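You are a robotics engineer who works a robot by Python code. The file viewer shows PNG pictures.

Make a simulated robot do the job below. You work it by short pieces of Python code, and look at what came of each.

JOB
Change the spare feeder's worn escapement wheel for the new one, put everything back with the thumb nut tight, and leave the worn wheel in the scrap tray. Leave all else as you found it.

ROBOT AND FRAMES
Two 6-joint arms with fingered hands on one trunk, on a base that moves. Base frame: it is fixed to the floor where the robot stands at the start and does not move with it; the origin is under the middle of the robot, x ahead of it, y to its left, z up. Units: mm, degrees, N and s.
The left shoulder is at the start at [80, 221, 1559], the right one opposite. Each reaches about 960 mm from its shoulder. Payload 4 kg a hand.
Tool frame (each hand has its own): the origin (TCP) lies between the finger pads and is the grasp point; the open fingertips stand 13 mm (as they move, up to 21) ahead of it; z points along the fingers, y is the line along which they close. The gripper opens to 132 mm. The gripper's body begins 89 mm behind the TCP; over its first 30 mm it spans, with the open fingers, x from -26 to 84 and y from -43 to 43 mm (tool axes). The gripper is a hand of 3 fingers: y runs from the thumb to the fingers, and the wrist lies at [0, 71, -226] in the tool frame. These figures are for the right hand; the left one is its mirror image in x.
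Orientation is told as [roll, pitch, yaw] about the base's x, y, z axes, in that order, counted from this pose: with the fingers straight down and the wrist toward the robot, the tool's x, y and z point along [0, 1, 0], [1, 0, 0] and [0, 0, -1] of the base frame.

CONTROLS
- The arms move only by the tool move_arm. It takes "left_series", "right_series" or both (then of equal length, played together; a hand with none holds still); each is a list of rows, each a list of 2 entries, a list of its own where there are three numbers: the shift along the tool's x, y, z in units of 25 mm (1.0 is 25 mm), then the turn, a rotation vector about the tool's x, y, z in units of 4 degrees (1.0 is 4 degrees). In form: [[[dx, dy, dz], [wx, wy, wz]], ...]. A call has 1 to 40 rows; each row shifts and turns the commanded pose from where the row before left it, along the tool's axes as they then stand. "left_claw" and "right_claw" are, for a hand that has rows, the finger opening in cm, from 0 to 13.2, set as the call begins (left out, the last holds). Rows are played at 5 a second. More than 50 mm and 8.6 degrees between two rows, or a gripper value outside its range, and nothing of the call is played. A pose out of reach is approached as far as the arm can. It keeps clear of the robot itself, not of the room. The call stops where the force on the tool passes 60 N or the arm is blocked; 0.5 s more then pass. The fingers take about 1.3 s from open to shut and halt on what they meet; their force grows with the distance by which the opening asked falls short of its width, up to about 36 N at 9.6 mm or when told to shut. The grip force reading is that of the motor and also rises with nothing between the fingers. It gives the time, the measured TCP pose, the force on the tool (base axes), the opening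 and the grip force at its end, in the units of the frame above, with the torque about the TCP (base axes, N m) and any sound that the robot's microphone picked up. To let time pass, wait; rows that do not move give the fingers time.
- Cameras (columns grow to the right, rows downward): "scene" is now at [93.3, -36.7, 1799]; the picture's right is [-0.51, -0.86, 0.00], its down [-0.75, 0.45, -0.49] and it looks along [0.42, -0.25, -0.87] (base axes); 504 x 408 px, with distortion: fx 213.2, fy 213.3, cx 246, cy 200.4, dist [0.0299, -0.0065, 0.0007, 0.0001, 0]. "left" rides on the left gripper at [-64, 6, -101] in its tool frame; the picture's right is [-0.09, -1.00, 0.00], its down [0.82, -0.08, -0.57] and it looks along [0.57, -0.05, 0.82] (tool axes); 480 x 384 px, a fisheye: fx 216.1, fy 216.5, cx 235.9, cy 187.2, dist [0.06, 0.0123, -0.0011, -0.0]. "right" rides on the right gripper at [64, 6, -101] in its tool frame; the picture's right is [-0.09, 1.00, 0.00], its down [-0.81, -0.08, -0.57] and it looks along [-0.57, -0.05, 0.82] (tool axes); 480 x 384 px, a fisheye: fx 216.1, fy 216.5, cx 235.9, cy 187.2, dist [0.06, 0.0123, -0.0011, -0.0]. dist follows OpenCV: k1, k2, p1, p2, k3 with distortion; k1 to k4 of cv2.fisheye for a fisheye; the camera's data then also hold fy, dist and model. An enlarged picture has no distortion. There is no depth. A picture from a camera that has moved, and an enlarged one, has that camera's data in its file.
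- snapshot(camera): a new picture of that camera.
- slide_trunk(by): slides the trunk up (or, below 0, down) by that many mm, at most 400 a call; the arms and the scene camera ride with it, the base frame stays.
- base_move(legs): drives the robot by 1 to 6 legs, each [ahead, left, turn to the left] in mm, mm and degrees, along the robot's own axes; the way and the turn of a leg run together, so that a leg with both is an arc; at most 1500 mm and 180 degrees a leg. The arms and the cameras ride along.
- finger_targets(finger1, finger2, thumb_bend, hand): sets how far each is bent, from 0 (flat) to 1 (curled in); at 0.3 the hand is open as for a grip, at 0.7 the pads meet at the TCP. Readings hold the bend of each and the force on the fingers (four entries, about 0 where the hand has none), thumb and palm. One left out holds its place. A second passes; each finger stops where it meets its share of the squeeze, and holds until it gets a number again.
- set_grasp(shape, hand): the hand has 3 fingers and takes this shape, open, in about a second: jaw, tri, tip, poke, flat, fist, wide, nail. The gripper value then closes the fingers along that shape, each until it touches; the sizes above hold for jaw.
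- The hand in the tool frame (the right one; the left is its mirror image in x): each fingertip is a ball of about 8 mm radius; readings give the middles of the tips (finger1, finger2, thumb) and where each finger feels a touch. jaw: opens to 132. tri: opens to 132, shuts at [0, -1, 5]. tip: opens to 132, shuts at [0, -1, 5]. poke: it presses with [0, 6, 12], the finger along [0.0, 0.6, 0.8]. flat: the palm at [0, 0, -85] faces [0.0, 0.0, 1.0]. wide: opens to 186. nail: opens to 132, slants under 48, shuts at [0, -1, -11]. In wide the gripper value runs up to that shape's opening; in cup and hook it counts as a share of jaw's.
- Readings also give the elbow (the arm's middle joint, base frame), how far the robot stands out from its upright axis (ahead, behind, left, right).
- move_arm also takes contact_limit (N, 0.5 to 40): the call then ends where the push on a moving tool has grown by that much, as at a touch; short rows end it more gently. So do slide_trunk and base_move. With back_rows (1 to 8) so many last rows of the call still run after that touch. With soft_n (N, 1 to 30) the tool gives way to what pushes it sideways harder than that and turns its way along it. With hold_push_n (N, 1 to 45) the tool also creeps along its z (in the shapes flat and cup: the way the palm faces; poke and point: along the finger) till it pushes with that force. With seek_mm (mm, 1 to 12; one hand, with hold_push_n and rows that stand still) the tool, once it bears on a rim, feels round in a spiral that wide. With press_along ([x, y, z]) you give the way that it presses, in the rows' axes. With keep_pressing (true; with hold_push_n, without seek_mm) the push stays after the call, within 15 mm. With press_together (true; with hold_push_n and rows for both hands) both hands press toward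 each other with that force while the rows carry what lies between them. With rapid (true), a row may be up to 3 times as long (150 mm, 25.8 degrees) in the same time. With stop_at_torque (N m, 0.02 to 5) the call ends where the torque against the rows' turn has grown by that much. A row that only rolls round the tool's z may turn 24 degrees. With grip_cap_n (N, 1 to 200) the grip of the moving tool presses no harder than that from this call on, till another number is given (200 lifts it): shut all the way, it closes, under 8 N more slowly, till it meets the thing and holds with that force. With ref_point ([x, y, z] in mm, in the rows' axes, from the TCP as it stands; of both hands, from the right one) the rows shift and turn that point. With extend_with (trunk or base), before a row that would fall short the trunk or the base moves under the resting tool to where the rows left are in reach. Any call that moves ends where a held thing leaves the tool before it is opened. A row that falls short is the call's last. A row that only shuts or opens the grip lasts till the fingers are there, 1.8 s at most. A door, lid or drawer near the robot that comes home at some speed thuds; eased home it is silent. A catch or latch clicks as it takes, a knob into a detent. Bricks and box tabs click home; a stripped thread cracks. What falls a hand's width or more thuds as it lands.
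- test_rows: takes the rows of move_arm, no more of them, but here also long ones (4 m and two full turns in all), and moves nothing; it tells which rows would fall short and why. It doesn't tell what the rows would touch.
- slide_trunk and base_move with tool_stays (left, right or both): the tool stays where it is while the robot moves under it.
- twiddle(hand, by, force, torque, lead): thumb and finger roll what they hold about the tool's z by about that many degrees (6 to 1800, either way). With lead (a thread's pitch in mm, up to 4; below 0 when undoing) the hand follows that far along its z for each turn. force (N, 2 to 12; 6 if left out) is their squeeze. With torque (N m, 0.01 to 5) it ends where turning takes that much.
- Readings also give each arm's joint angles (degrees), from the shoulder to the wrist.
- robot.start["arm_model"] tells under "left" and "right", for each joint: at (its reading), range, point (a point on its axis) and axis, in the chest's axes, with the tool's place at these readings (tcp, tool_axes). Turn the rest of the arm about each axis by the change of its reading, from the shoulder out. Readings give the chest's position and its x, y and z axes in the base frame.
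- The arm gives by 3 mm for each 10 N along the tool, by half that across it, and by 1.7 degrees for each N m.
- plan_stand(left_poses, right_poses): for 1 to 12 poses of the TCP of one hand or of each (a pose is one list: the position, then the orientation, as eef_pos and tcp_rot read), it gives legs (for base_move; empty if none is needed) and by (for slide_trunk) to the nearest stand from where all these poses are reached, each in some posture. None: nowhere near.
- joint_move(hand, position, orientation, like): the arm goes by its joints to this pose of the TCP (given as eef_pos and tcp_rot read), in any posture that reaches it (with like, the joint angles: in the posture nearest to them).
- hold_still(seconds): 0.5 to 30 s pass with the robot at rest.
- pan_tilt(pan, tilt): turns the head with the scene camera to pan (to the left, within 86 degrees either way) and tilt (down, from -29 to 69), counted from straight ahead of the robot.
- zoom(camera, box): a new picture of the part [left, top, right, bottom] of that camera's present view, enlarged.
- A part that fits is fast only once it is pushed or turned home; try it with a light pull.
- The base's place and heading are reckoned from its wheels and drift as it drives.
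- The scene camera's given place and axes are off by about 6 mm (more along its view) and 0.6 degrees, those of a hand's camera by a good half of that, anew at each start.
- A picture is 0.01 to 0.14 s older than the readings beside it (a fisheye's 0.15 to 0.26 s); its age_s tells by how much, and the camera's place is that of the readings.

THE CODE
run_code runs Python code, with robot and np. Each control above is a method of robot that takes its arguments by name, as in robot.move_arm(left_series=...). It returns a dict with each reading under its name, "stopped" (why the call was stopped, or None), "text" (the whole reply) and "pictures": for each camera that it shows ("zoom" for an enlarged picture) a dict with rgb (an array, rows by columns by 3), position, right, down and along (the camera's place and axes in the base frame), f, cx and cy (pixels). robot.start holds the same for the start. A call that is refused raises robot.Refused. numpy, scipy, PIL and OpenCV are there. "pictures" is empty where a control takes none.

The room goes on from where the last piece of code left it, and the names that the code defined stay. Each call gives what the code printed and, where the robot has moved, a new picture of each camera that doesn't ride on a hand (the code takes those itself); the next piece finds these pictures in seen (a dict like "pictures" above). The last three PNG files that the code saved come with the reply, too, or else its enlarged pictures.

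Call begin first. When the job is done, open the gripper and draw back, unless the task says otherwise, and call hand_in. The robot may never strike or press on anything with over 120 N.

Request:
begin()

```text
The code runs in /workdir/runs/start0.
t: 0.0
left_eef_pos: [599.8, 219.9, 943.2]
left_tcp_rot: [0.1, 0.1, 0.0]
left_ft_force: [0.0, -0.1, -0.2]
left_torque: [0.0, -0.02, 0.0]
left_opening: 132.1
left_finger_force: 0.1
left_shape: jaw
left_bend: [0.3, 0.3, 0.3]
left_finger forces: [0.0, 0.0, 0.1, 0.0, 0.0, 0.0]
left_fingertips: [[-12.4, 74.1, 4.9], [12.1, 74.0, 5.2], [-0.7, -75.2, 3.8]]
left_joint angles: [0.0, 39.2, 0.0, 36.3, 0.0, -115.5, 0.0]
left_elbow: [346.0, 221.0, 1292.0]
right_eef_pos: [214.6, -624.7, 941.4]
right_tcp_rot: [0.0, 0.1, 0.0]
right_ft_force: [0.8, -0.1, -0.9]
right_torque: [0.03, -0.04, -0.02]
right_opening: 131.7
right_finger_force: 0.0
right_shape: jaw
right_bend: [0.3, 0.3, 0.3]
right_finger forces: [0.0, 0.0, 0.0, 0.0, 0.1, 0.0]
right_fingertips: [[12.7, 74.5, 5.2], [-12.1, 74.0, 4.6], [0.1, -74.8, 4.1]]
right_joint angles: [63.3, 10.9, 0.0, 80.7, -37.1, -108.0, -69.8]
right_elbow: [132.1, -317.2, 1197.4]
trunk travel left (down, up): [-811.0, 29.0]
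robot x, y, heading: [-0.1, 3.6, 0.1]
stands out: [726.0, 290.0, 291.0, 674.0]
chest position: [4.6, -0.7, 1557.9]
chest axes: [[1.0, 0.0, -0.0024], [0.0, 1.0, 0.0009], [0.0024, -0.0009, 1.0]]
head pan, tilt: [-30.6, 60.8]
at 0 s; pictures: scene
```

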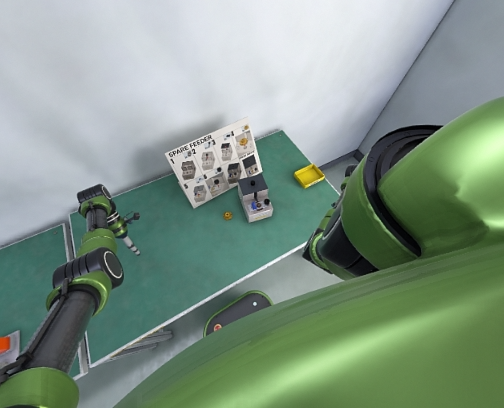

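```python
from PIL import Image
import cv2, json
print(robot.start.keys())
print(robot.start['arm_model'])
z=robot.zoom(camera='scene',box=[160,110,270,215])
Image.fromarray(z['pictures']['zoom']['rgb']).save('card.png')
print({k:v for k,v in z['pictures']['zoom'].items() if k!='rgb'}, z['pictures']['zoom']['rgb'].shape)
z=robot.zoom(camera='scene',box=[215,165,285,230])
Image.fromarray(z['pictures']['zoom']['rgb']).save('feeder.png')
```

```text
dict_keys(['stopped', 'text', 't', 'left_eef_pos', 'left_tcp_rot', 'left_ft_force', 'left_torque', 'left_opening', 'left_finger_force', 'left_shape', 'left_bend', 'left_finger forces', 'left_fingertips', 'left_joint angles', 'left_elbow', 'right_eef_pos', 'right_tcp_rot', 'right_ft_force', 'right_torque', 'right_opening', 'right_finger_force', 'right_shape', 'right_bend', 'right_finger forces', 'right_fingertips', 'right_joint angles', 'right_elbow', 'trunk travel left (down, up)', 'robot x, y, heading', 'stands out', 'chest position', 'chest axes', 'head pan, tilt', 'pictures', 'arm_model'])
{'left': {'at': [0.0, 39.2, 0.0, 36.33, 0.0, -115.45, 0.0], 'range': [[-107.0, 107.0], [-66.0, 124.0], [0.0, 0.0], [2.0, 147.0], [-164.0, 164.0], [-115.0, 115.0], [-172.0, 172.0]], 'point': [[76.0, 222.4, 103.7], [76.2, 222.3, 0.1], [147.6, 222.2, -86.9], [343.3, 222.0, -265.9], [439.9, 222.0, -329.7], [665.2, 221.9, -387.3], [620.4, 221.9, -441.1]], 'axis': [[-0.0024, 0.0009, 1.0], [0.0, -1.0, 0.0009], [0.0, 0.0, 0.0], [0.0, -1.0, 0.0009], [-0.9688, 0.0002, 0.2477], [0.0001, -1.0, 0.001], [0.64, 0.0008, 0.7684]], 'slides': [False, False, False, False, False, False, False], 'tcp': [595.3, 221.7, -613.2], 'tool_axes': [[-0.0001, 1.0, -0.0009], [1.0, 0.0001, 0.0036], [0.0036, -0.0009, -1.0]]}, 'right': {'at': [63.26, 10.86, 0.0, 80.66, -37.06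, -107.98, -69.84], 'range': [[-107.0, 107.0], [-66.0, 124.0], [0.0, 0.0], [2.0, 147.0], [-164.0, 164.0], [-115.0, 115.0], [-172.0, 172.0]], 'point': [[76.0, -219.3, 104.1], [76.2, -219.4, 0.5], [86.0, -238.4, -109.9], [125.7, -316.1, -360.4], [175.4, -414.7, -395.2], [280.0, -622.4, -388.6], [235.3, -622.4, -442.4]], 'axis': [[0.0024, -0.0009, -1.0], [-0.893, -0.45, -0.0017], [0.0, 0.0, 0.0], [-0.893, -0.45, -0.0017], [0.4498, -0.8927, 0.0285], [-0.7213, -0.3442, 0.601], [-0.6398, -0.0012, -0.7685]], 'slides': [False, False, False, False, False, False, False], 'tcp': [210.2, -622.7, -614.5], 'tool_axes': [[-0.0004, 1.0, -0.0012], [1.0, 0.0004, 0.0039], [0.0039, -0.0012, -1.0]]}}
{'position': array([  93.3,  -36.7, 1799. ]), 'right': array([-5.097e-01, -8.603e-01,  4.000e-04]), 'down': array([-0.7522,  0.4454, -0.4856]), 'along': array([ 0.4176, -0.2479, -0.8742]), 'f': 832.5, 'cx': 372.3, 'cy': 351.1, 'age_s': 0.039} (408, 504, 3)
at 0 s; pictures: card.png, feeder.png
```

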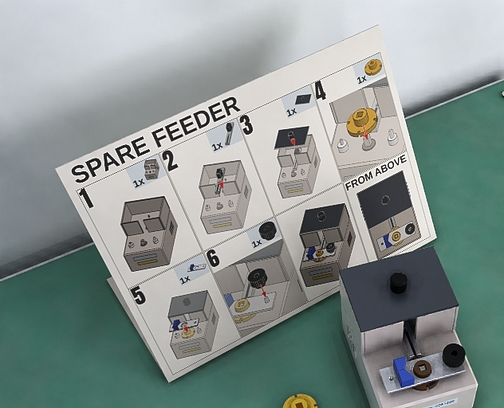

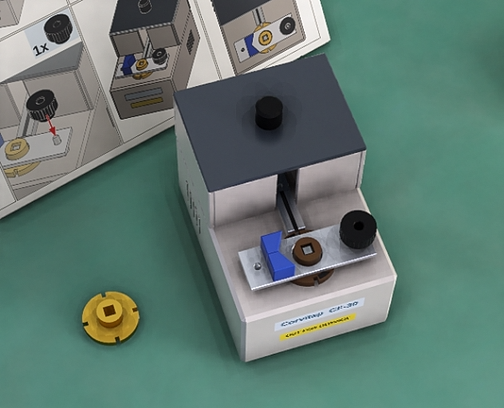

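```python
def Z(cam,box,name,scale=2):
    z=robot.zoom(camera=cam,box=box)['pictures']['zoom']
    im=Image.fromarray(z['rgb']); im=im.resize((im.width*scale,im.height*scale),Image.BICUBIC); im.save(name)
    return z
Z('scene',[164,135,219,180],'a.png')
Z('scene',[210,114,265,160],'b.png')
Z('scene',[180,165,235,210],'c.png')
```

```text
at 0 s; pictures: a.png, b.png, c.png
```

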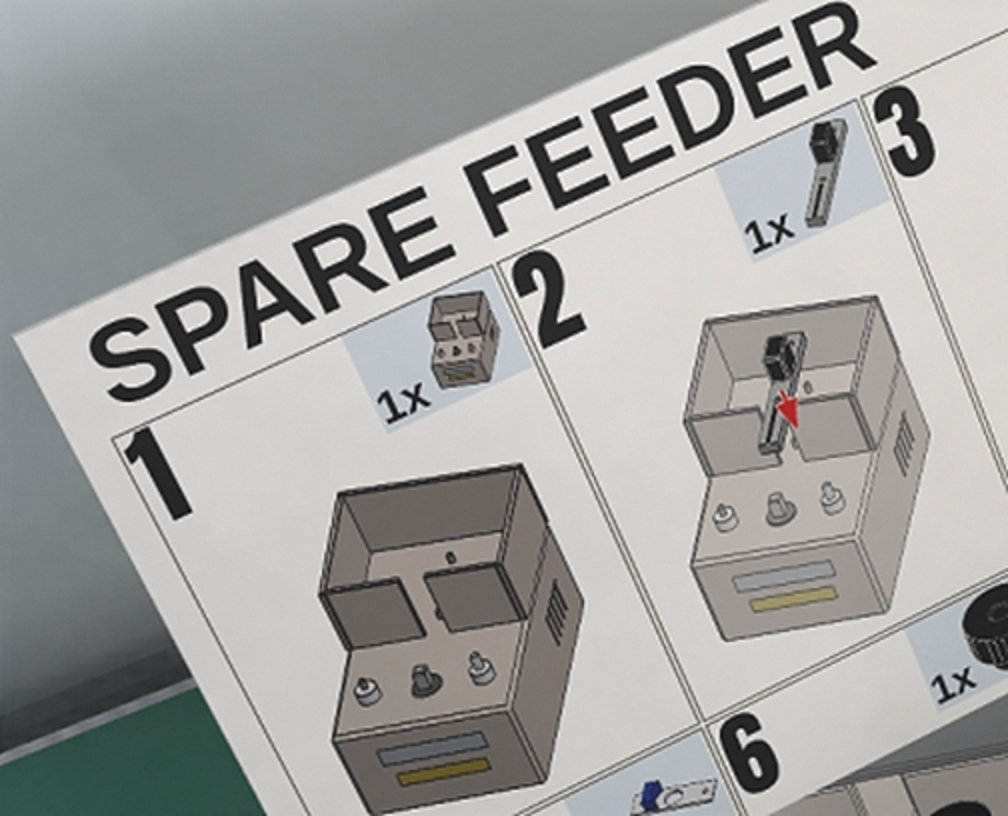

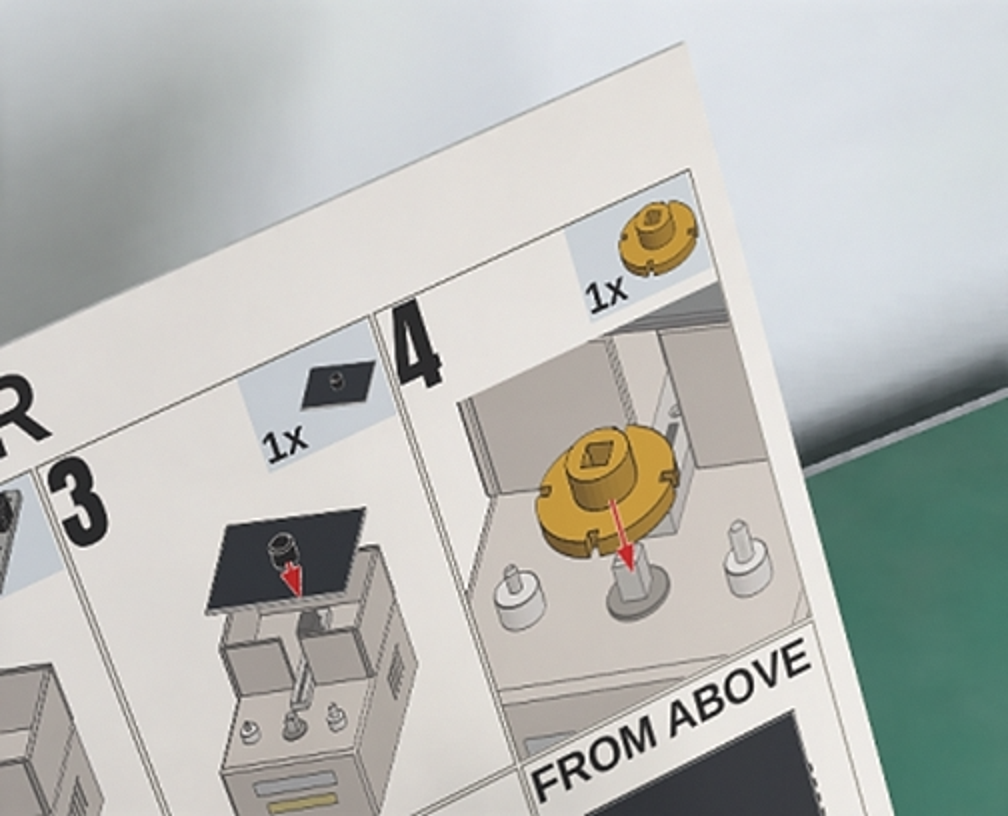

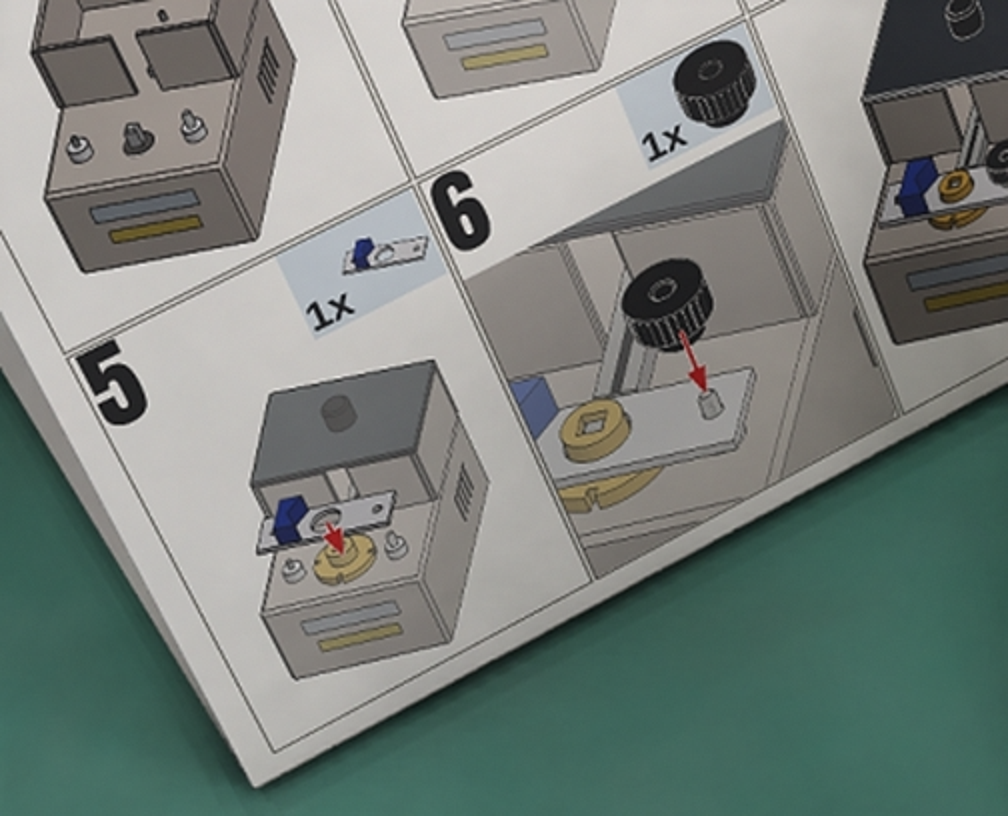

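```python
Z('scene',[218,145,268,186],'a.png')
zf=Z('scene',[238,187,278,222],'b.png')
s=robot.snapshot(camera='right')['pictures']['right']; s2=robot.snapshot(camera='left')['pictures']['left']
Image.fromarray(np.hstack([s2['rgb'],s['rgb']])).save('c.png')
print({k:v for k,v in s.items() if k!='rgb'})
```

```text
{'position': array([ 220.9, -559.9, 1042. ]), 'right': array([ 0.9957, -0.0921, -0.0021]), 'down': array([-0.0741, -0.8145,  0.5754]), 'along': array([-0.0547, -0.5728, -0.8179]), 'f': 216.1, 'cx': 235.9, 'cy': 187.2, 'fy': 216.5, 'dist': array([ 0.06  ,  0.0123, -0.0011, -0.    ]), 'model': 'fisheye', 'age_s': 0.165}
at 0 s; pictures: a.png, b.png, c.png
```

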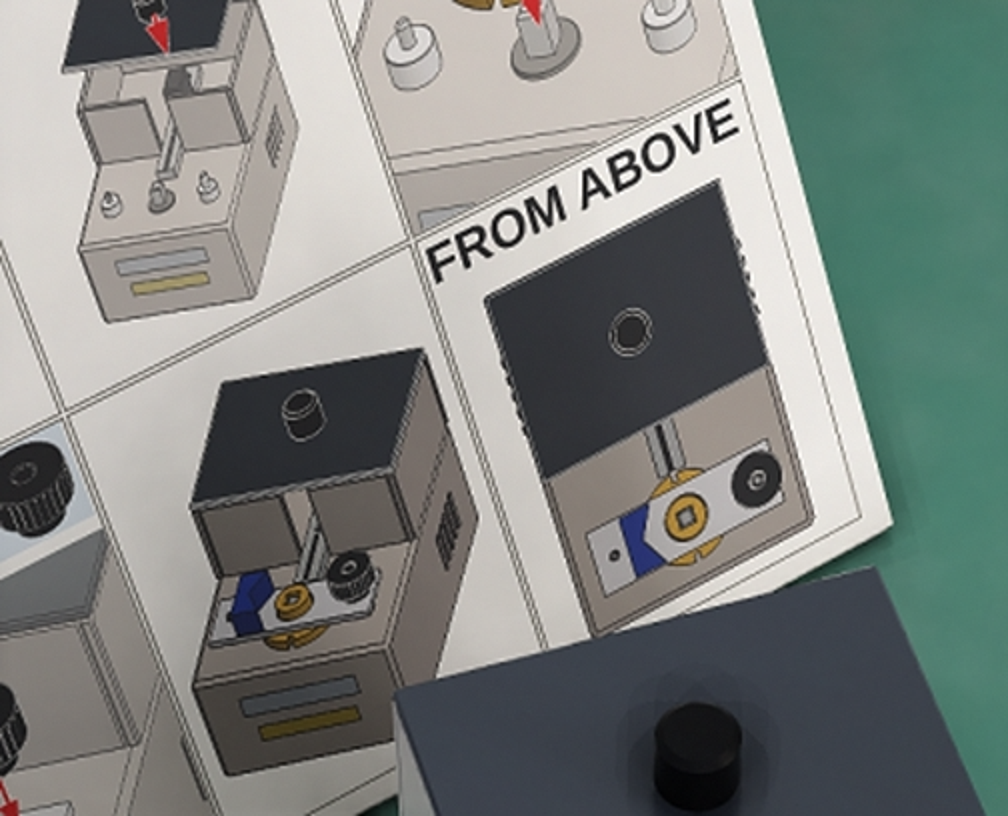

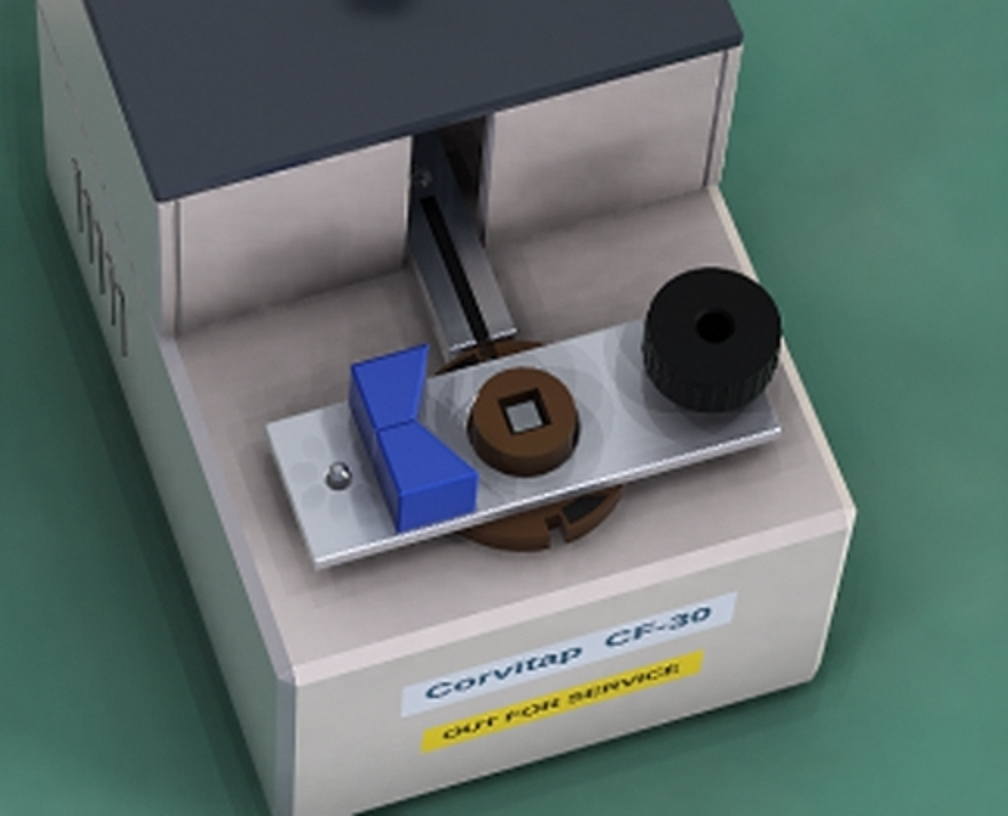

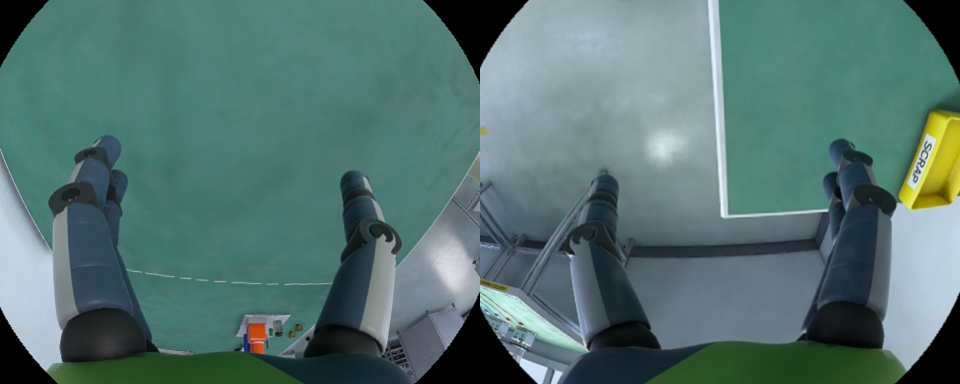

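```python
from scipy.spatial.transform import Rotation as Rot
R0=np.array([[0,1,0],[1,0,0],[0,0,-1]],float).T  # columns = tool axes
def rpy2R(rpy): return Rot.from_euler('xyz',rpy,degrees=True).as_matrix()@R0
def R2rpy(R): return Rot.from_matrix(R@R0.T).as_euler('xyz',degrees=True)
def ray(p,u,v):
    fx=p['f']; fy=p.get('fy',fx)
    K=np.array([[fx,0,p['cx']],[0,fy,p['cy']],[0,0,1.]])
    pt=np.array([[[u,v]]],float)
    if 'dist' in p and p['dist'] is not None:
        if p.get('model')=='fisheye': x,y=cv2.fisheye.undistortPoints(pt,K,np.array(p['dist'],float))[0,0]
        else: x,y=cv2.undistortPoints(pt,K,np.array(p['dist'],float))[0,0]
    else: x,y=(u-p['cx'])/fx,(v-p['cy'])/fy
    d=np.array(p['right'])*x+np.array(p['down'])*y+np.array(p['along'])
    return np.array(p['position'],float),d/np.linalg.norm(d)
def proj(p,X):
    X=np.atleast_2d(np.array(X,float))-np.array(p['position'])
    c=np.stack([X@np.array(p['right']),X@np.array(p['down']),X@np.array(p['along'])],1)
    fx=p['f']; fy=p.get('fy',fx)
    K=np.array([[fx,0,p['cx']],[0,fy,p['cy']],[0,0,1.]])
    if 'dist' in p and p['dist'] is not None:
        if p.get('model')=='fisheye': return cv2.fisheye.projectPoints(c[:,None,:],np.zeros(3),np.zeros(3),K,np.array(p['dist'],float))[0][:,0]
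        return cv2.projectPoints(c,np.zeros(3),np.zeros(3),K,np.array(p['dist'],float))[0][:,0]
    return np.stack([fx*c[:,0]/c[:,2]+p['cx'],fy*c[:,1]/c[:,2]+p['cy']],1)
def tri(rays):
    A=np.zeros((3,3));b=np.zeros(3)
    for o,d in rays:
        M=np.eye(3)-np.outer(d,d);A+=M;b+=M@o
    X=np.linalg.solve(A,b)
    return X,[round(float(np.linalg.norm(np.cross(X-o,d))),2) for o,d in rays]
def onz(p,u,v,z):
    o,d=ray(p,u,v); return o+d*(z-o[2])/d[2]
np.set_printoptions(precision=2,suppress=True)
sc=robot.snapshot(camera='scene')['pictures']['scene']
print({k:v for k,v in sc.items() if k!='rgb'})
zt=Z('scene',[285,150,335,195],'a.png')
zr=Z('right',[390,95,480,225],'b.png')
```

```text
{'position': array([  93.3,  -36.7, 1799. ]), 'right': array([-0.51, -0.86,  0.  ]), 'down': array([-0.75,  0.45, -0.49]), 'along': array([ 0.42, -0.25, -0.87]), 'f': 213.2, 'cx': 246.0, 'cy': 200.4, 'fy': 213.3, 'dist': array([ 0.03, -0.01,  0.  ,  0.  ,  0.  ]), 'model': 'radial', 'age_s': 0.039}
at 0 s; pictures: a.png, b.png
```

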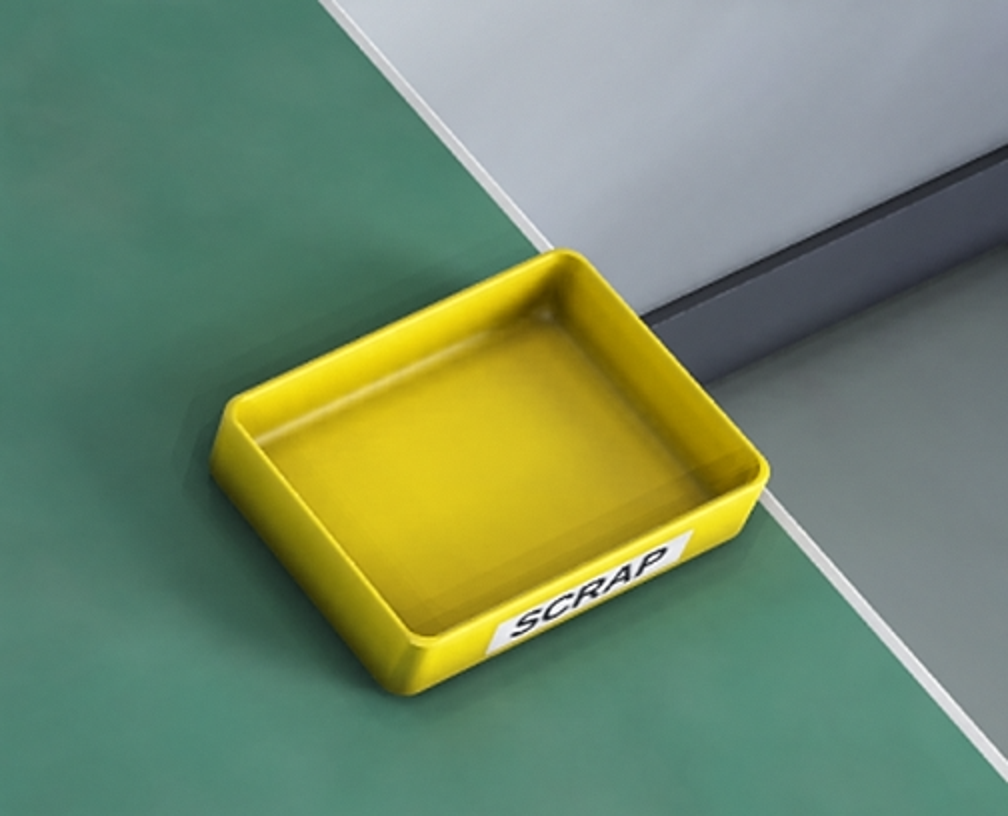

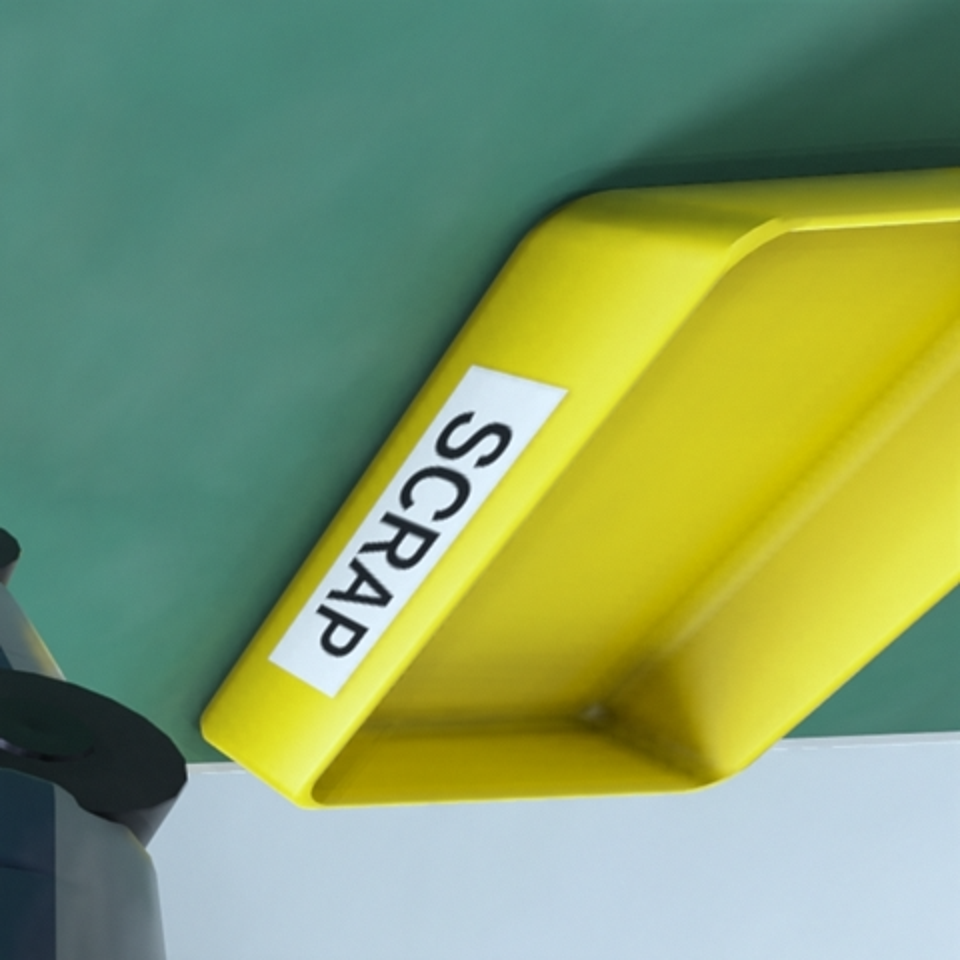

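```python
def zr_(p,u,v,s=2): return ray(p,(u+0.5)/s-0.5,(v+0.5)/s-0.5)
for a,b in [((496,624),(568,390)),((693,529),(333,697)),((486,657),(472,365)),((683,561),(269,659)),((405,695),(560,208))]:
    print(tri([zr_(zt,*a),zr_(zr,*b)]))
def zz(p,u,v,z,s=2):
    o,d=zr_(p,u,v,s); return o+d*(z-o[2])/d[2]
for z in (780,800,820):
    print(z,onz(sc,228,216,z),onz(sc,250,222,z),onz(sc,272,215,z))
```

```text
(array([ 449.48, -630.54,  877.58]), [2.87, 2.87])
(array([ 443.81, -695.63,  881.65]), [1.67, 1.67])
(array([ 447.66, -630.06,  863.49]), [2.99, 2.99])
(array([ 441.61, -694.74,  868.66]), [1.35, 1.35])
(array([ 451.46, -604.83,  858.17]), [2.7, 2.7])
780 [ 547.65 -196.59  780.  ] [ 459.6  -278.34  780.  ] [ 434.76 -398.63  780.  ]
800 [ 538.74 -193.45  800.  ] [ 452.41 -273.59  800.  ] [ 428.05 -391.53  800.  ]
820 [ 529.82 -190.31  820.  ] [ 445.22 -268.85  820.  ] [ 421.35 -384.43  820.  ]
at 0 s; pictures: none, as the robot has not moved
```

```python
ST={'r':robot.start}
def upd(r):
    if 'right_eef_pos' in r: ST['r']=r
    return r
def pose(h='right'):
    r=ST['r']; return np.array(r[h+'_eef_pos'],float), rpy2R(r[h+'_tcp_rot'])
def rows_to(p0,Ra,p1,Rb,step=25,astep=6,n=None):
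    dp=p1-p0; rv=Rot.from_matrix(Ra.T@Rb).as_rotvec(degrees=True)
    if n is None: n=int(max(1,np.ceil(np.linalg.norm(dp)/step),np.ceil(np.linalg.norm(rv)/astep)))
    rows=[];R=Ra.copy()
    for i in range(n):
        rows.append([[float(x) for x in R.T@dp/n/25],[float(x) for x in rv/n/4]])
        R=R@Rot.from_rotvec(rv/n,degrees=True).as_matrix()
    return rows
ZR=[[0,0,0],[0,0,0]]
def show(r,h='right'):
    print('t',r.get('t'),'stop',r.get('stopped'),'pos',r[h+'_eef_pos'],'rot',r[h+'_tcp_rot'],'F',r[h+'_ft_force'],'T',r[h+'_torque'],'open',r[h+'_opening'],'gf',r[h+'_finger_force'],'ff',r[h+'_finger forces'], *[ (k,r[k]) for k in r if 'sound' in k or 'heard' in k])
def go(p,rpy=None,h='right',step=25,astep=6,claw=None,q=False,tail=0,**kw):
    p0,Ra=pose(h); Rb=Ra if rpy is None else (rpy2R(rpy) if np.ndim(rpy)==1 else rpy)
    rows=rows_to(p0,Ra,np.array(p,float),Rb,step,astep)+[ZR]*tail
    while rows:
        a={h+'_series':rows[:40]}; rows=rows[40:]
        if claw is not None: a[h+'_claw']=claw
        r=upd(robot.move_arm(**a,**kw))
        if r['stopped']: break
    if not q or r['stopped']: show(r,h)
    return r
def test(p,rpy,h='right'):
    p0,Ra=pose(h); rows=rows_to(p0,Ra,np.array(p,float),rpy2R(rpy),50,8)
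    return robot.test_rows(**{h+'_series':rows})['text']
print(onz(sc,228,216,860),onz(sc,250,222,855),onz(sc,272,215,855))
r=go([214.6,-624.7,1100],[0,0,0])
print(r['text'])
for yaw in (0,-45,-90,-105,45,75,90):
    print(yaw,test([430,-330,1100],[0,0,yaw]))
```

```text
[ 511.98 -184.04  860.  ] [ 432.64 -260.55  855.  ] [ 409.62 -371.99  855.  ]
t 1.9 stop None pos [213.9, -624.8, 997.3] rot [0.1, 0.1, 0.0] F [0.3, 0.0, -0.2] T [-0.03, -0.01, -0.03] open 131.7 gf 0.1 ff [0.0, 0.1, 0.0, 0.0, 0.0, 0.0]
t: 1.9
left_eef_pos: [599.5, 220.0, 943.3]
left_tcp_rot: [0.1, 0.1, 0.0]
left_ft_force: [-0.6, -0.2, 0.5]
left_torque: [0.02, 0.01, 0.0]
left_opening: 132.1
left_finger_force: 0.1
left_shape: jaw
left_bend: [0.3, 0.3, 0.3]
left_finger forces: [0.1, 0.1, 0.0, 0.0, 0.0, 0.1]
left_fingertips: [[-12.4, 74.1, 4.9], [12.1, 74.0, 5.2], [-0.7, -75.2, 3.8]]
left_joint angles: [0.0, 39.2, 0.0, 36.3, 0.0, -115.5, 0.0]
left_elbow: [346.0, 221.0, 1292.0]
right_eef_pos: [213.9, -624.8, 997.3]
right_tcp_rot: [0.1, 0.1, 0.0]
right_ft_force: [0.3, 0.0, -0.2]
right_torque: [-0.03, -0.01, -0.03]
right_opening: 131.7
right_finger_force: 0.1
right_shape: jaw
right_bend: [0.3, 0.3, 0.3]
right_finger forces: [0.0, 0.1, 0.0, 0.0, 0.0, 0.0]
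right_fingertips: [[12.7, 74.5, 5.2], [-12.1, 74.0, 4.6], [0.1, -74.8, 4.1]]
right_joint angles: [63.4, 10.7, 0.0, 90.1, -39.4, -115.3, -76.2]
right_elbow: [127.4, -315.0, 1196.2]
right hand out of reach, approached as far as the arm can: row 3 (row 3: joint 5 at its end (1 is at the shoulder); short by 12.0 mm and 0.0 degrees)
right joints allow a turn about the tool's z of: [0.0, -100.0]
trunk travel left (down, up): [-811.0, 29.0]
robot x, y, heading: [-0.1, 3.6, 0.1]
stands out: [726.0, 290.0, 291.0, 674.0]
chest position: [4.6, -0.8, 1557.9]
chest axes: [[1.0, 0.0, -0.0024], [0.0, 1.0, 0.001], [0.0024, -0.001, 1.0]]
head pan, tilt: [-30.6, 60.8]
0 right hand would fall short: row 1, 2, 3, 4, 5, 6, 7, 8 (row 1: joint 5 at its end (1 is at the shoulder); short by 47.0 mm and 0.0 degrees; no clear posture reaches the last pose from here; it does with the base 424.0 mm ahead and 424.0 to the left; with extend_with the robot looks for a place from which the rows are in reach)
right fingertips at the last pose, as now bent (base frame): [[502.0, -316.0, 1096.0], [502.0, -340.0, 1096.0], [353.0, -328.0, 1097.0]]
-45 right hand would fall short: row 1, 2, 3, 4, 5, 6, 7, 8 (row 1: joint 5 at its end (1 is at the shoulder); short by 47.0 mm and 6.0 degrees; no clear posture reaches the last pose from here; it does with the base 318.0 mm ahead and -318.0 to the left; with extend_with the robot looks for a place from which the rows are in reach)
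right fingertips at the last pose, as now bent (base frame): [[489.0, -372.0, 1096.0], [472.0, -389.0, 1096.0], [375.0, -276.0, 1096.0]]
-90 right hand would fall short: row 1, 2, 3, 4, 5, 6, 7, 8, 9, 10, 11, 12 (row 1: joint 5 at its end (1 is at the shoulder); short by 32.0 mm and 8.0 degrees; no clear posture reaches the last pose from here; it does with the base -200.0 mm ahead and 0.0 to the left; it does with the tool turned by [0.0, -30.0, 0.0] degrees about the base axes; with extend_with the robot looks for a place from which the rows are in reach)
right fingertips at the last pose, as now bent (base frame): [[441.0, -402.0, 1096.0], [417.0, -403.0, 1096.0], [428.0, -254.0, 1096.0]]
-105 right hand would fall short: row 1, 2, 3, 4, 5, 6, 7, 8, 9, 10, 11, 12, 13, 14 (row 1: joint 5 at its end (1 is at the shoulder); short by 27.0 mm and 7.0 degrees; no clear posture reaches the last pose from here; it does with the base -100.0 mm ahead and 0.0 to the left; it does with the tool turned by [8.0, -13.0, 0.0] degrees about the base axes; with extend_with the robot looks for a place from which the rows are in reach)
right fingertips at the last pose, as now bent (base frame): [[421.0, -403.0, 1096.0], [398.0, -397.0, 1096.0], [448.0, -256.0, 1096.0]]
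45 right hand would fall short: row 1, 2, 3, 4, 5, 6, 7, 8 (row 1: joint 5 at its end (1 is at the shoulder); short by 44.0 mm and 5.0 degrees; no clear posture reaches the last pose from here; it does with the base 212.0 mm ahead and 212.0 to the left; it does with the tool turned by [0.0, -30.0, 0.0] degrees about the base axes; with extend_with the robot looks for a place from which the rows are in reach)
right fingertips at the last pose, as now bent (base frame): [[472.0, -268.0, 1096.0], [489.0, -284.0, 1096.0], [375.0, -382.0, 1097.0]]
75 right hand would fall short: row 2, 6 (row 2: joint 5 at its end (1 is at the shoulder); short by 21.0 mm and 3.0 degrees; no clear posture reaches the last pose from here; it does with the base 71.0 mm ahead and 71.0 to the left; it does with the tool turned by [8.0, -13.0, 0.0] degrees about the base axes; with extend_with the robot looks for a place from which the rows are in reach)
right fingertips at the last pose, as now bent (base frame): [[436.0, -254.0, 1096.0], [459.0, -260.0, 1096.0], [409.0, -401.0, 1097.0]]
90 every row is in reach
right fingertips at the last pose, as now bent (base frame): [[416.0, -255.0, 1096.0], [440.0, -255.0, 1096.0], [428.0, -404.0, 1098.0]]
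at 2 s; pictures: scene
```

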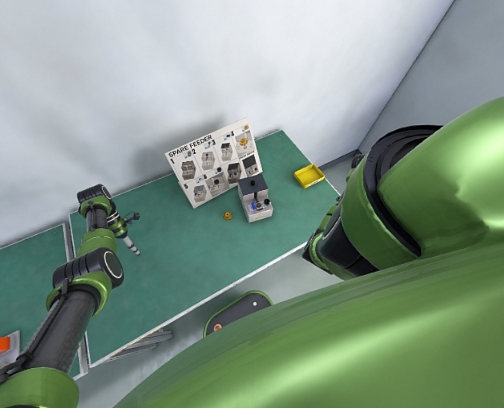

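```python
from scipy.optimize import least_squares
AM=robot.start['arm_model']
def fk(h,q,r=None):
    r=r or ST['r']; m=AM[h]
    Rr=np.eye(3);t=np.zeros(3); pts=[]
    for i in range(7):
        ax=np.array(m['axis'][i]);pt=np.array(m['point'][i])
        pts.append(Rr@pt+t)
        if np.linalg.norm(ax)<0.5: continue
        Ri=Rot.from_rotvec(ax/np.linalg.norm(ax)*np.radians(q[i]-m['at'][i])).as_matrix()
        t=t+Rr@(pt-Ri@pt); Rr=Rr@Ri
    p=Rr@np.array(m['tcp'])+t; Rt=Rr@np.array(m['tool_axes']).T
    C=np.array(r['chest axes']).T; c=np.array(r['chest position'])
    return C@p+c, C@Rt, [C@x+c for x in pts]
p,R_,_=fk('right',ST['r']['right_joint angles']); print(p,R2rpy(R_))
idx=[0,1,3,4,5,6]
def ik(h,p,R,q0,off=np.zeros(3)):
    lo=np.array([AM[h]['range'][i][0] for i in idx]);hi=np.array([AM[h]['range'][i][1] for i in idx])
    def f(x):
        q=np.zeros(7);q[idx]=x;a,b,_=fk(h,q)
        return np.r_[a+off-p,Rot.from_matrix(b.T@R).as_rotvec(degrees=True)*5]
    x0=np.clip(np.array(q0,float)[idx],lo+.1,hi-.1)
    s=least_squares(f,x0,bounds=(lo,hi),max_nfev=60)
    q=np.zeros(7);q[idx]=s.x
    return q,np.linalg.norm(s.fun)
for zq in (940,1020):
    q=ST['r']['right_joint angles']
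    for yaw in range(0,271,30):
        q,e=ik('right',np.array([450,-320,zq]),rpy2R([0,0,yaw]),q); print(zq,yaw,q.round(0),round(e,1))
    q=ST['r']['right_joint angles']
    for yaw in range(0,-200,-30):
        q,e=ik('right',np.array([450,-320,zq]),rpy2R([0,0,yaw]),q); print(zq,yaw,q.round(0),round(e,1))
```

```text
[ 211.75 -622.18  997.72] [ 0.1  -0.03  0.01]
940 0 [  14.    9.    0.   75.  -10. -115.  -17.] 66.9
940 30 [  10.    7.    0.   82.  -27. -115.  -47.] 30.6
940 60 [   5.    4.    0.   89.  -38. -108.  -73.] 0.0
940 90 [  5.  -2.   0.  95. -40. -90. -96.] 0.0
940 120 [   7.   -7.    0.  101.  -33.  -71. -122.] 0.0
940 150 [  12.  -10.    0.  104.  -14.  -56. -158.] 0.0
940 180 [   4.  -13.    0.  104.  -11.  -50. -172.] 73.8
940 210 [ -10.  -20.    0.  104.  -24.  -38. -172.] 174.3
940 240 [ -22.  -30.    0.  101.  -40.  -20. -172.] 258.0
940 270 [  25.    4.    0.   89. -142.  108. -108.] 0.0
940 0 [  14.    9.    0.   75.  -10. -115.  -17.] 66.9
940 -30 [  16.    9.    0.   75.   10. -115.   17.] 67.0
940 -60 [  20.    7.    0.   82.   27. -115.   47.] 31.0
940 -90 [  25.    4.    0.   89.   38. -108.   72.] 0.0
940 -120 [ 26.  -2.   0.  95.  40. -90.  96.] 0.0
940 -150 [ 24.  -7.   0. 101.  33. -71. 122.] 0.0
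940 -180 [ 19. -10.   0. 104.  14. -56. 157.] 0.0
1020 0 [  15.    0.    0.   95.  -12. -115.  -20.] 123.1
1020 30 [  12.    2.    0.   98.  -30. -115.  -55.] 80.8
1020 60 [   6.    3.    0.  102.  -41. -115.  -82.] 13.1
1020 90 [   5.   -1.    0.  108.  -41. -100. -104.] 0.0
1020 120 [   7.   -6.    0.  113.  -31.  -82. -129.] 0.0
1020 150 [  12.   -9.    0.  116.  -12.  -69. -161.] 0.0
1020 180 [   4.  -12.    0.  117.  -10.  -63. -172.] 81.4
1020 210 [ -12.  -23.    0.  119.  -22.  -49. -172.] 186.8
1020 240 [ -31.  -39.    0.  121.  -36.  -33. -172.] 272.0
1020 270 [-107.  -66.    0.  101.  -95.  -45.  -84.] 288.2
1020 0 [  15.    0.    0.   95.  -12. -115.  -20.] 123.1
1020 -30 [  15.    1.    0.   95.   11. -115.   20.] 123.3
1020 -60 [  18.    2.    0.   97.   30. -115.   55.] 81.3
1020 -90 [  24.    3.    0.  102.   41. -115.   81.] 13.7
1020 -120 [  26.   -1.    0.  108.   41. -100.  104.] 0.0
1020 -150 [ 24.  -6.   0. 113.  32. -82. 129.] 0.0
1020 -180 [ 19.  -9.   0. 116.  13. -69. 161.] 0.0
at 2 s; pictures: none, as the robot has not moved
```

```python
r=upd(robot.slide_trunk(by=20)); show(r)
print(test([230,-600,1015],[0,0,75]))
r=go([230,-600,1015],[0,0,75]); print(r['right_joint angles'])
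print(test([340,-320,1020],[0,0,75]))
s=robot.snapshot(camera='right')['pictures']['right']; Image.fromarray(s['rgb']).resize((960,768),Image.BICUBIC).save('a.png')
```

```text
t 2.7 stop None pos [213.5, -623.1, 1017.4] rot [0.1, 0.1, 0.0] F [0.7, 0.1, -0.4] T [0.02, 0.01, 0.03] open 131.7 gf 0.0 ff [0.1, 0.0, 0.0, 0.2, 0.0, 0.0]
every row is in reach
right fingertips at the last pose, as now bent (base frame): [[237.0, -526.0, 1011.0], [260.0, -532.0, 1011.0], [211.0, -673.0, 1012.0]]
t 5.9 stop None pos [230.9, -600.1, 1014.9] rot [-0.2, 0.1, 75.3] F [0.0, 0.5, 0.0] T [0.0, 0.01, -0.01] open 131.7 gf 0.0 ff [0.0, 0.0, 0.0, 0.0, 0.0, 0.0]
[61.9, -4.4, 0.0, 107.5, -27.1, -73.2, -136.1]
every row is in reach
right fingertips at the last pose, as now bent (base frame): [[347.0, -246.0, 1015.0], [371.0, -252.0, 1015.0], [320.0, -393.0, 1016.0]]
at 6 s; pictures: scene, a.png
```

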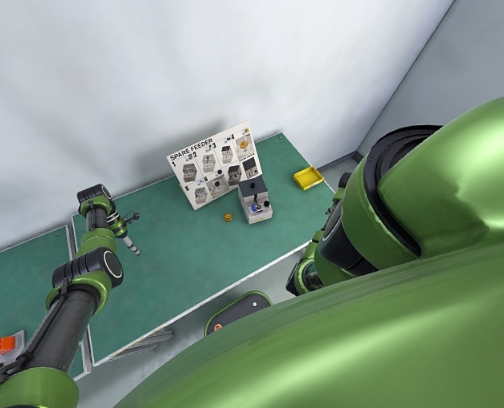

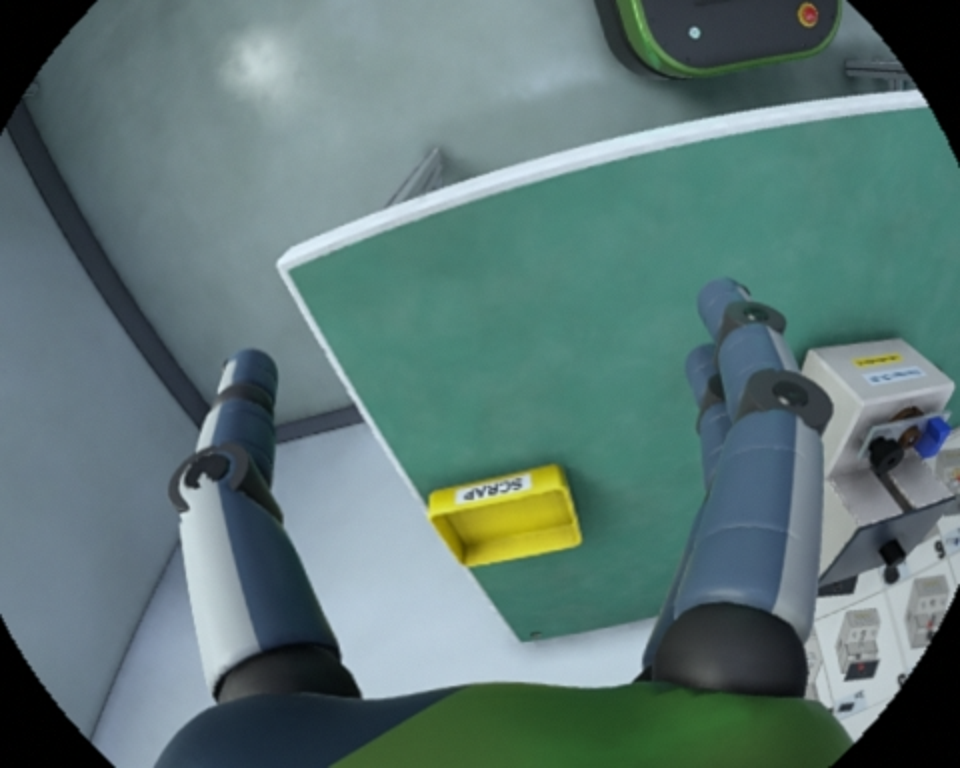

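```python
def snap(name='a.png',cam='right'):
    s=robot.snapshot(camera=cam)['pictures'][cam]
    Image.fromarray(s['rgb']).rotate(180).resize((960,768),Image.BICUBIC).save(name); return s
def ZW(X,half=40,name='b.png',cam='right',s=None):
    # zoom about world point X; saved rotated by 180 for hand cams, scale 2
    s=s or robot.snapshot(camera=cam)['pictures'][cam]
    u,v=proj(s,X)[0]; H,W=s['rgb'].shape[:2]
    box=[int(max(0,u-half)),int(max(0,v-half)),int(min(W,u+half)),int(min(H,v+half))]
    z=robot.zoom(camera=cam,box=box)['pictures']['zoom']
    z=dict(z)
    if cam!='scene':
        z['rgb']=z['rgb'][::-1,::-1].copy(); h_,w_=z['rgb'].shape[:2]
        z['right']=-np.array(z['right']); z['down']=-np.array(z['down']); z['cx']=w_-1-z['cx']; z['cy']=h_-1-z['cy']
    if name:
        im=Image.fromarray(z['rgb']); im.resize((im.width*2,im.height*2),Image.BICUBIC).save(name)
    return z
r=go([340,-300,1020],[0,0,75])
hold=robot.hold_still(seconds=0.5); upd(hold)
s=snap()
v1=ZW([450,-310,920],55)
print({k:v for k,v in v1.items() if k!='rgb'},v1['rgb'].shape)
```

```text
t 9.0 stop None pos [337.8, -300.8, 1019.6] rot [-0.2, 0.3, 75.1] F [0.1, -0.3, -0.5] T [0.0, -0.01, -0.04] open 131.7 gf 0.0 ff [0.1, 0.1, 0.0, 0.0, 0.0, 0.0]
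{'position': array([ 276.5, -278.2, 1121.2]), 'right': array([-0.35, -0.94,  0.  ]), 'down': array([-0.77,  0.28, -0.58]), 'along': array([ 0.54, -0.2 , -0.82]), 'f': 886.1, 'cx': 347.6, 'cy': 328.2, 'age_s': 0.182} (480, 480, 3)
at 9 s; pictures: scene, a.png, b.png
```

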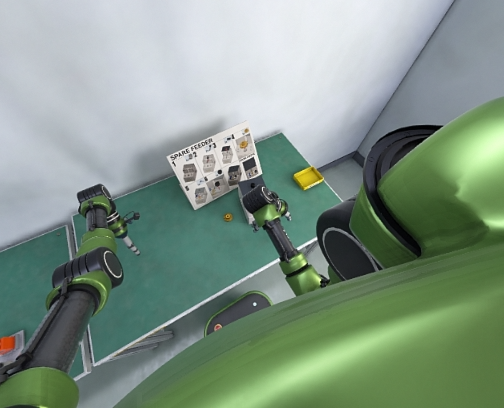

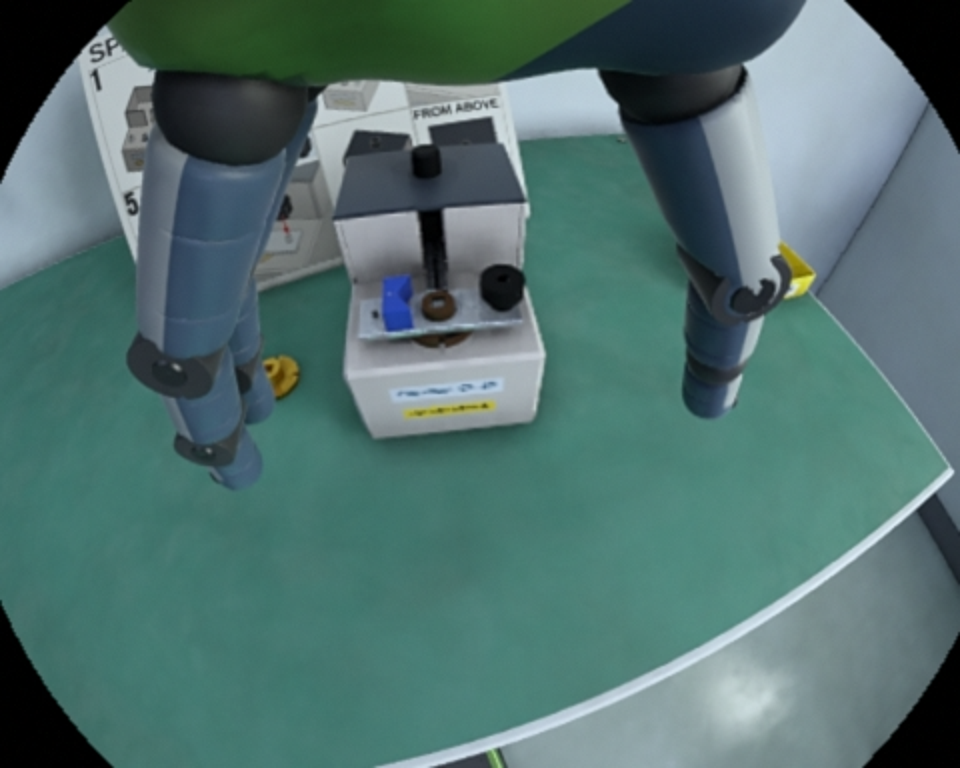

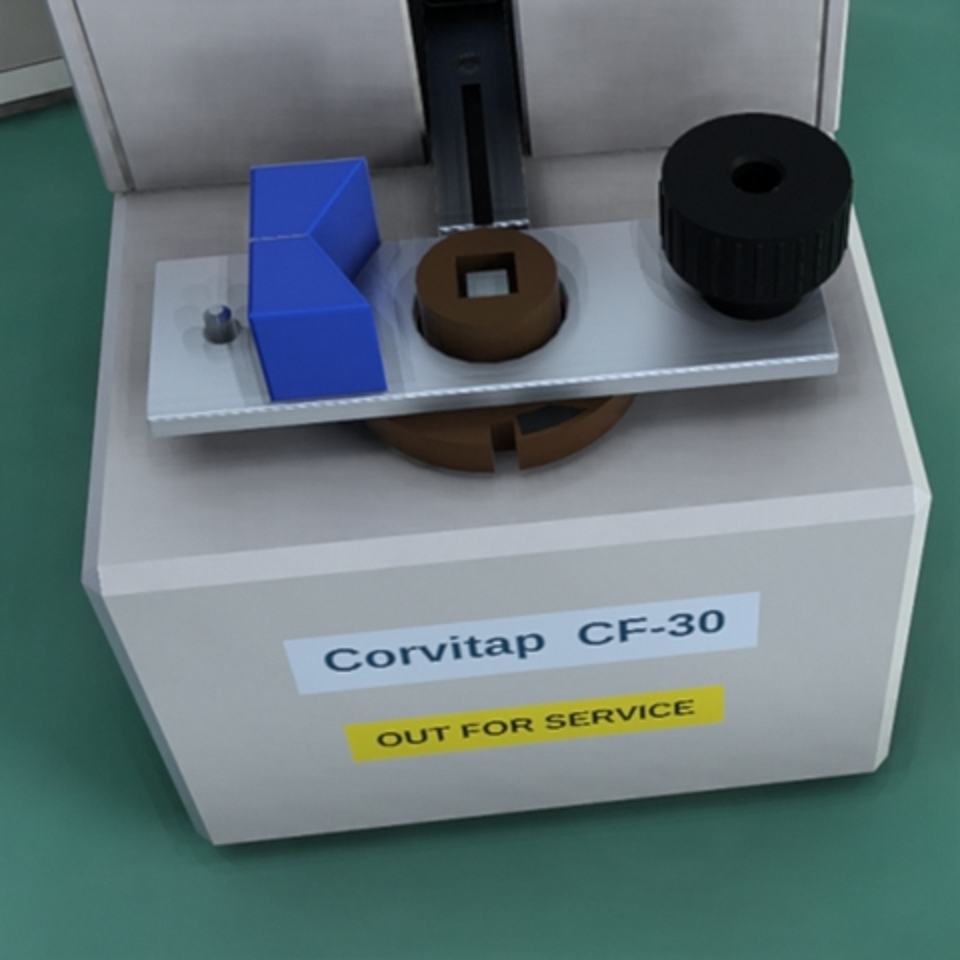

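```python
pairs={'nut':((714,325),(757,175)),'pin':((338,470),(217,313)),'plateFL':((315,560),(148,413)),'plateFR':((781,431),(838,355)),'plateBL':((266,424),(156,262)),'blueFL':((402,492),(252,314)),'blueFR':((476,472),(370,307)),'wallL':((175,337),(128,190)),'botR':((815,678),(878,770))}
for k,(a,b) in pairs.items(): print(k,tri([zr_(zf,*a),zr_(v1,*b)]))
def sray(s,u,v): 
    H,W=s['rgb'].shape[:2]; return ray(s,W-1-((u+.5)/2-.5),H-1-((v+.5)/2-.5))
print('lidFL',tri([zr_(zf,160,200),sray(s,336,217)]))
print('lidFR',tri([zr_(zf,742,40),sray(s,527,201)]))
print('card BL',onz(sc,193,208,855))
```

```text
nut (array([ 435.85, -346.14,  979.2 ]), [0.96, 0.96])
pin (array([ 454.86, -277.4 ,  959.83]), [1.61, 1.61])
plateFL (array([ 442.65, -265.23,  956.86]), [2.38, 2.38])
plateFR (array([ 415.59, -349.22,  966.56]), [0.96, 0.96])
plateBL (array([ 472.06, -271.73,  955.73]), [1.5, 1.5])
blueFL (array([ 439.17, -281.4 ,  972.67]), [1.38, 1.38])
blueFR (array([ 435.2 , -295.01,  973.28]), [1.06, 1.06])
wallL (array([ 503.22, -269.94,  943.76]), [1.85, 1.85])
botR (array([ 386.67, -345.27,  915.62]), [0.41, 0.41])
lidFL (array([ 507.08, -269.6 ,  991.46]), [1.92, 1.92])
lidFR (array([ 479.43, -379.32,  993.38]), [1.3, 1.3])
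card BL [641.1 -56.4 855. ]
at 9 s; pictures: none, as the robot has not moved
```

```python
V={}
def view(name,X,half,fn):
    r=upd(robot.hold_still(seconds=0.5))
    z=ZW(X,half,fn); z['tcp']=pose(); V[name]=z; return z
C0=[445,-312,960]
v1['tcp']=pose(); V['A']=v1
for nm,p,yaw,fn in [('B',[370,-230,1020],65,'a.png'),('C',[380,-390,1025],120,'b.png'),('D',[440,-315,1040],80,'c.png')]:
    t=test(p,[0,0,yaw]); print(t.split('\n')[0])
    if t.startswith('every'):
        go(p,[0,0,yaw]); view(nm,C0,62 if nm!='D' else 72,fn)
```

```text
right hand would fall short: row 2 (row 2: joint 5 at its end (1 is at the shoulder); short by 40.0 mm and 5.0 degrees; no clear posture reaches the last pose from here; it does with the base 71.0 mm ahead and 71.0 to the left; it does with the tool turned by [14.0, -6.0, 0.0] degrees about the base axes; with extend_with the robot looks for a place from which the rows are in reach)
every row is in reach
t 11.8 stop None pos [381.7, -389.4, 1023.8] rot [0.1, -0.3, 119.7] F [0.4, -1.1, 0.1] T [0.01, 0.02, 0.02] open 131.7 gf 0.0 ff [0.0, 0.0, 0.0, 0.1, 0.0, 0.0]
every row is in reach
t 14.8 stop None pos [441.4, -315.1, 1041.1] rot [0.0, 0.4, 79.9] F [-0.8, 0.0, -1.0] T [0.01, 0.0, 0.04] open 131.7 gf 0.1 ff [0.1, 0.0, 0.1, 0.0, 0.0, 0.1]
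at 15 s; pictures: scene, b.png, c.png
```

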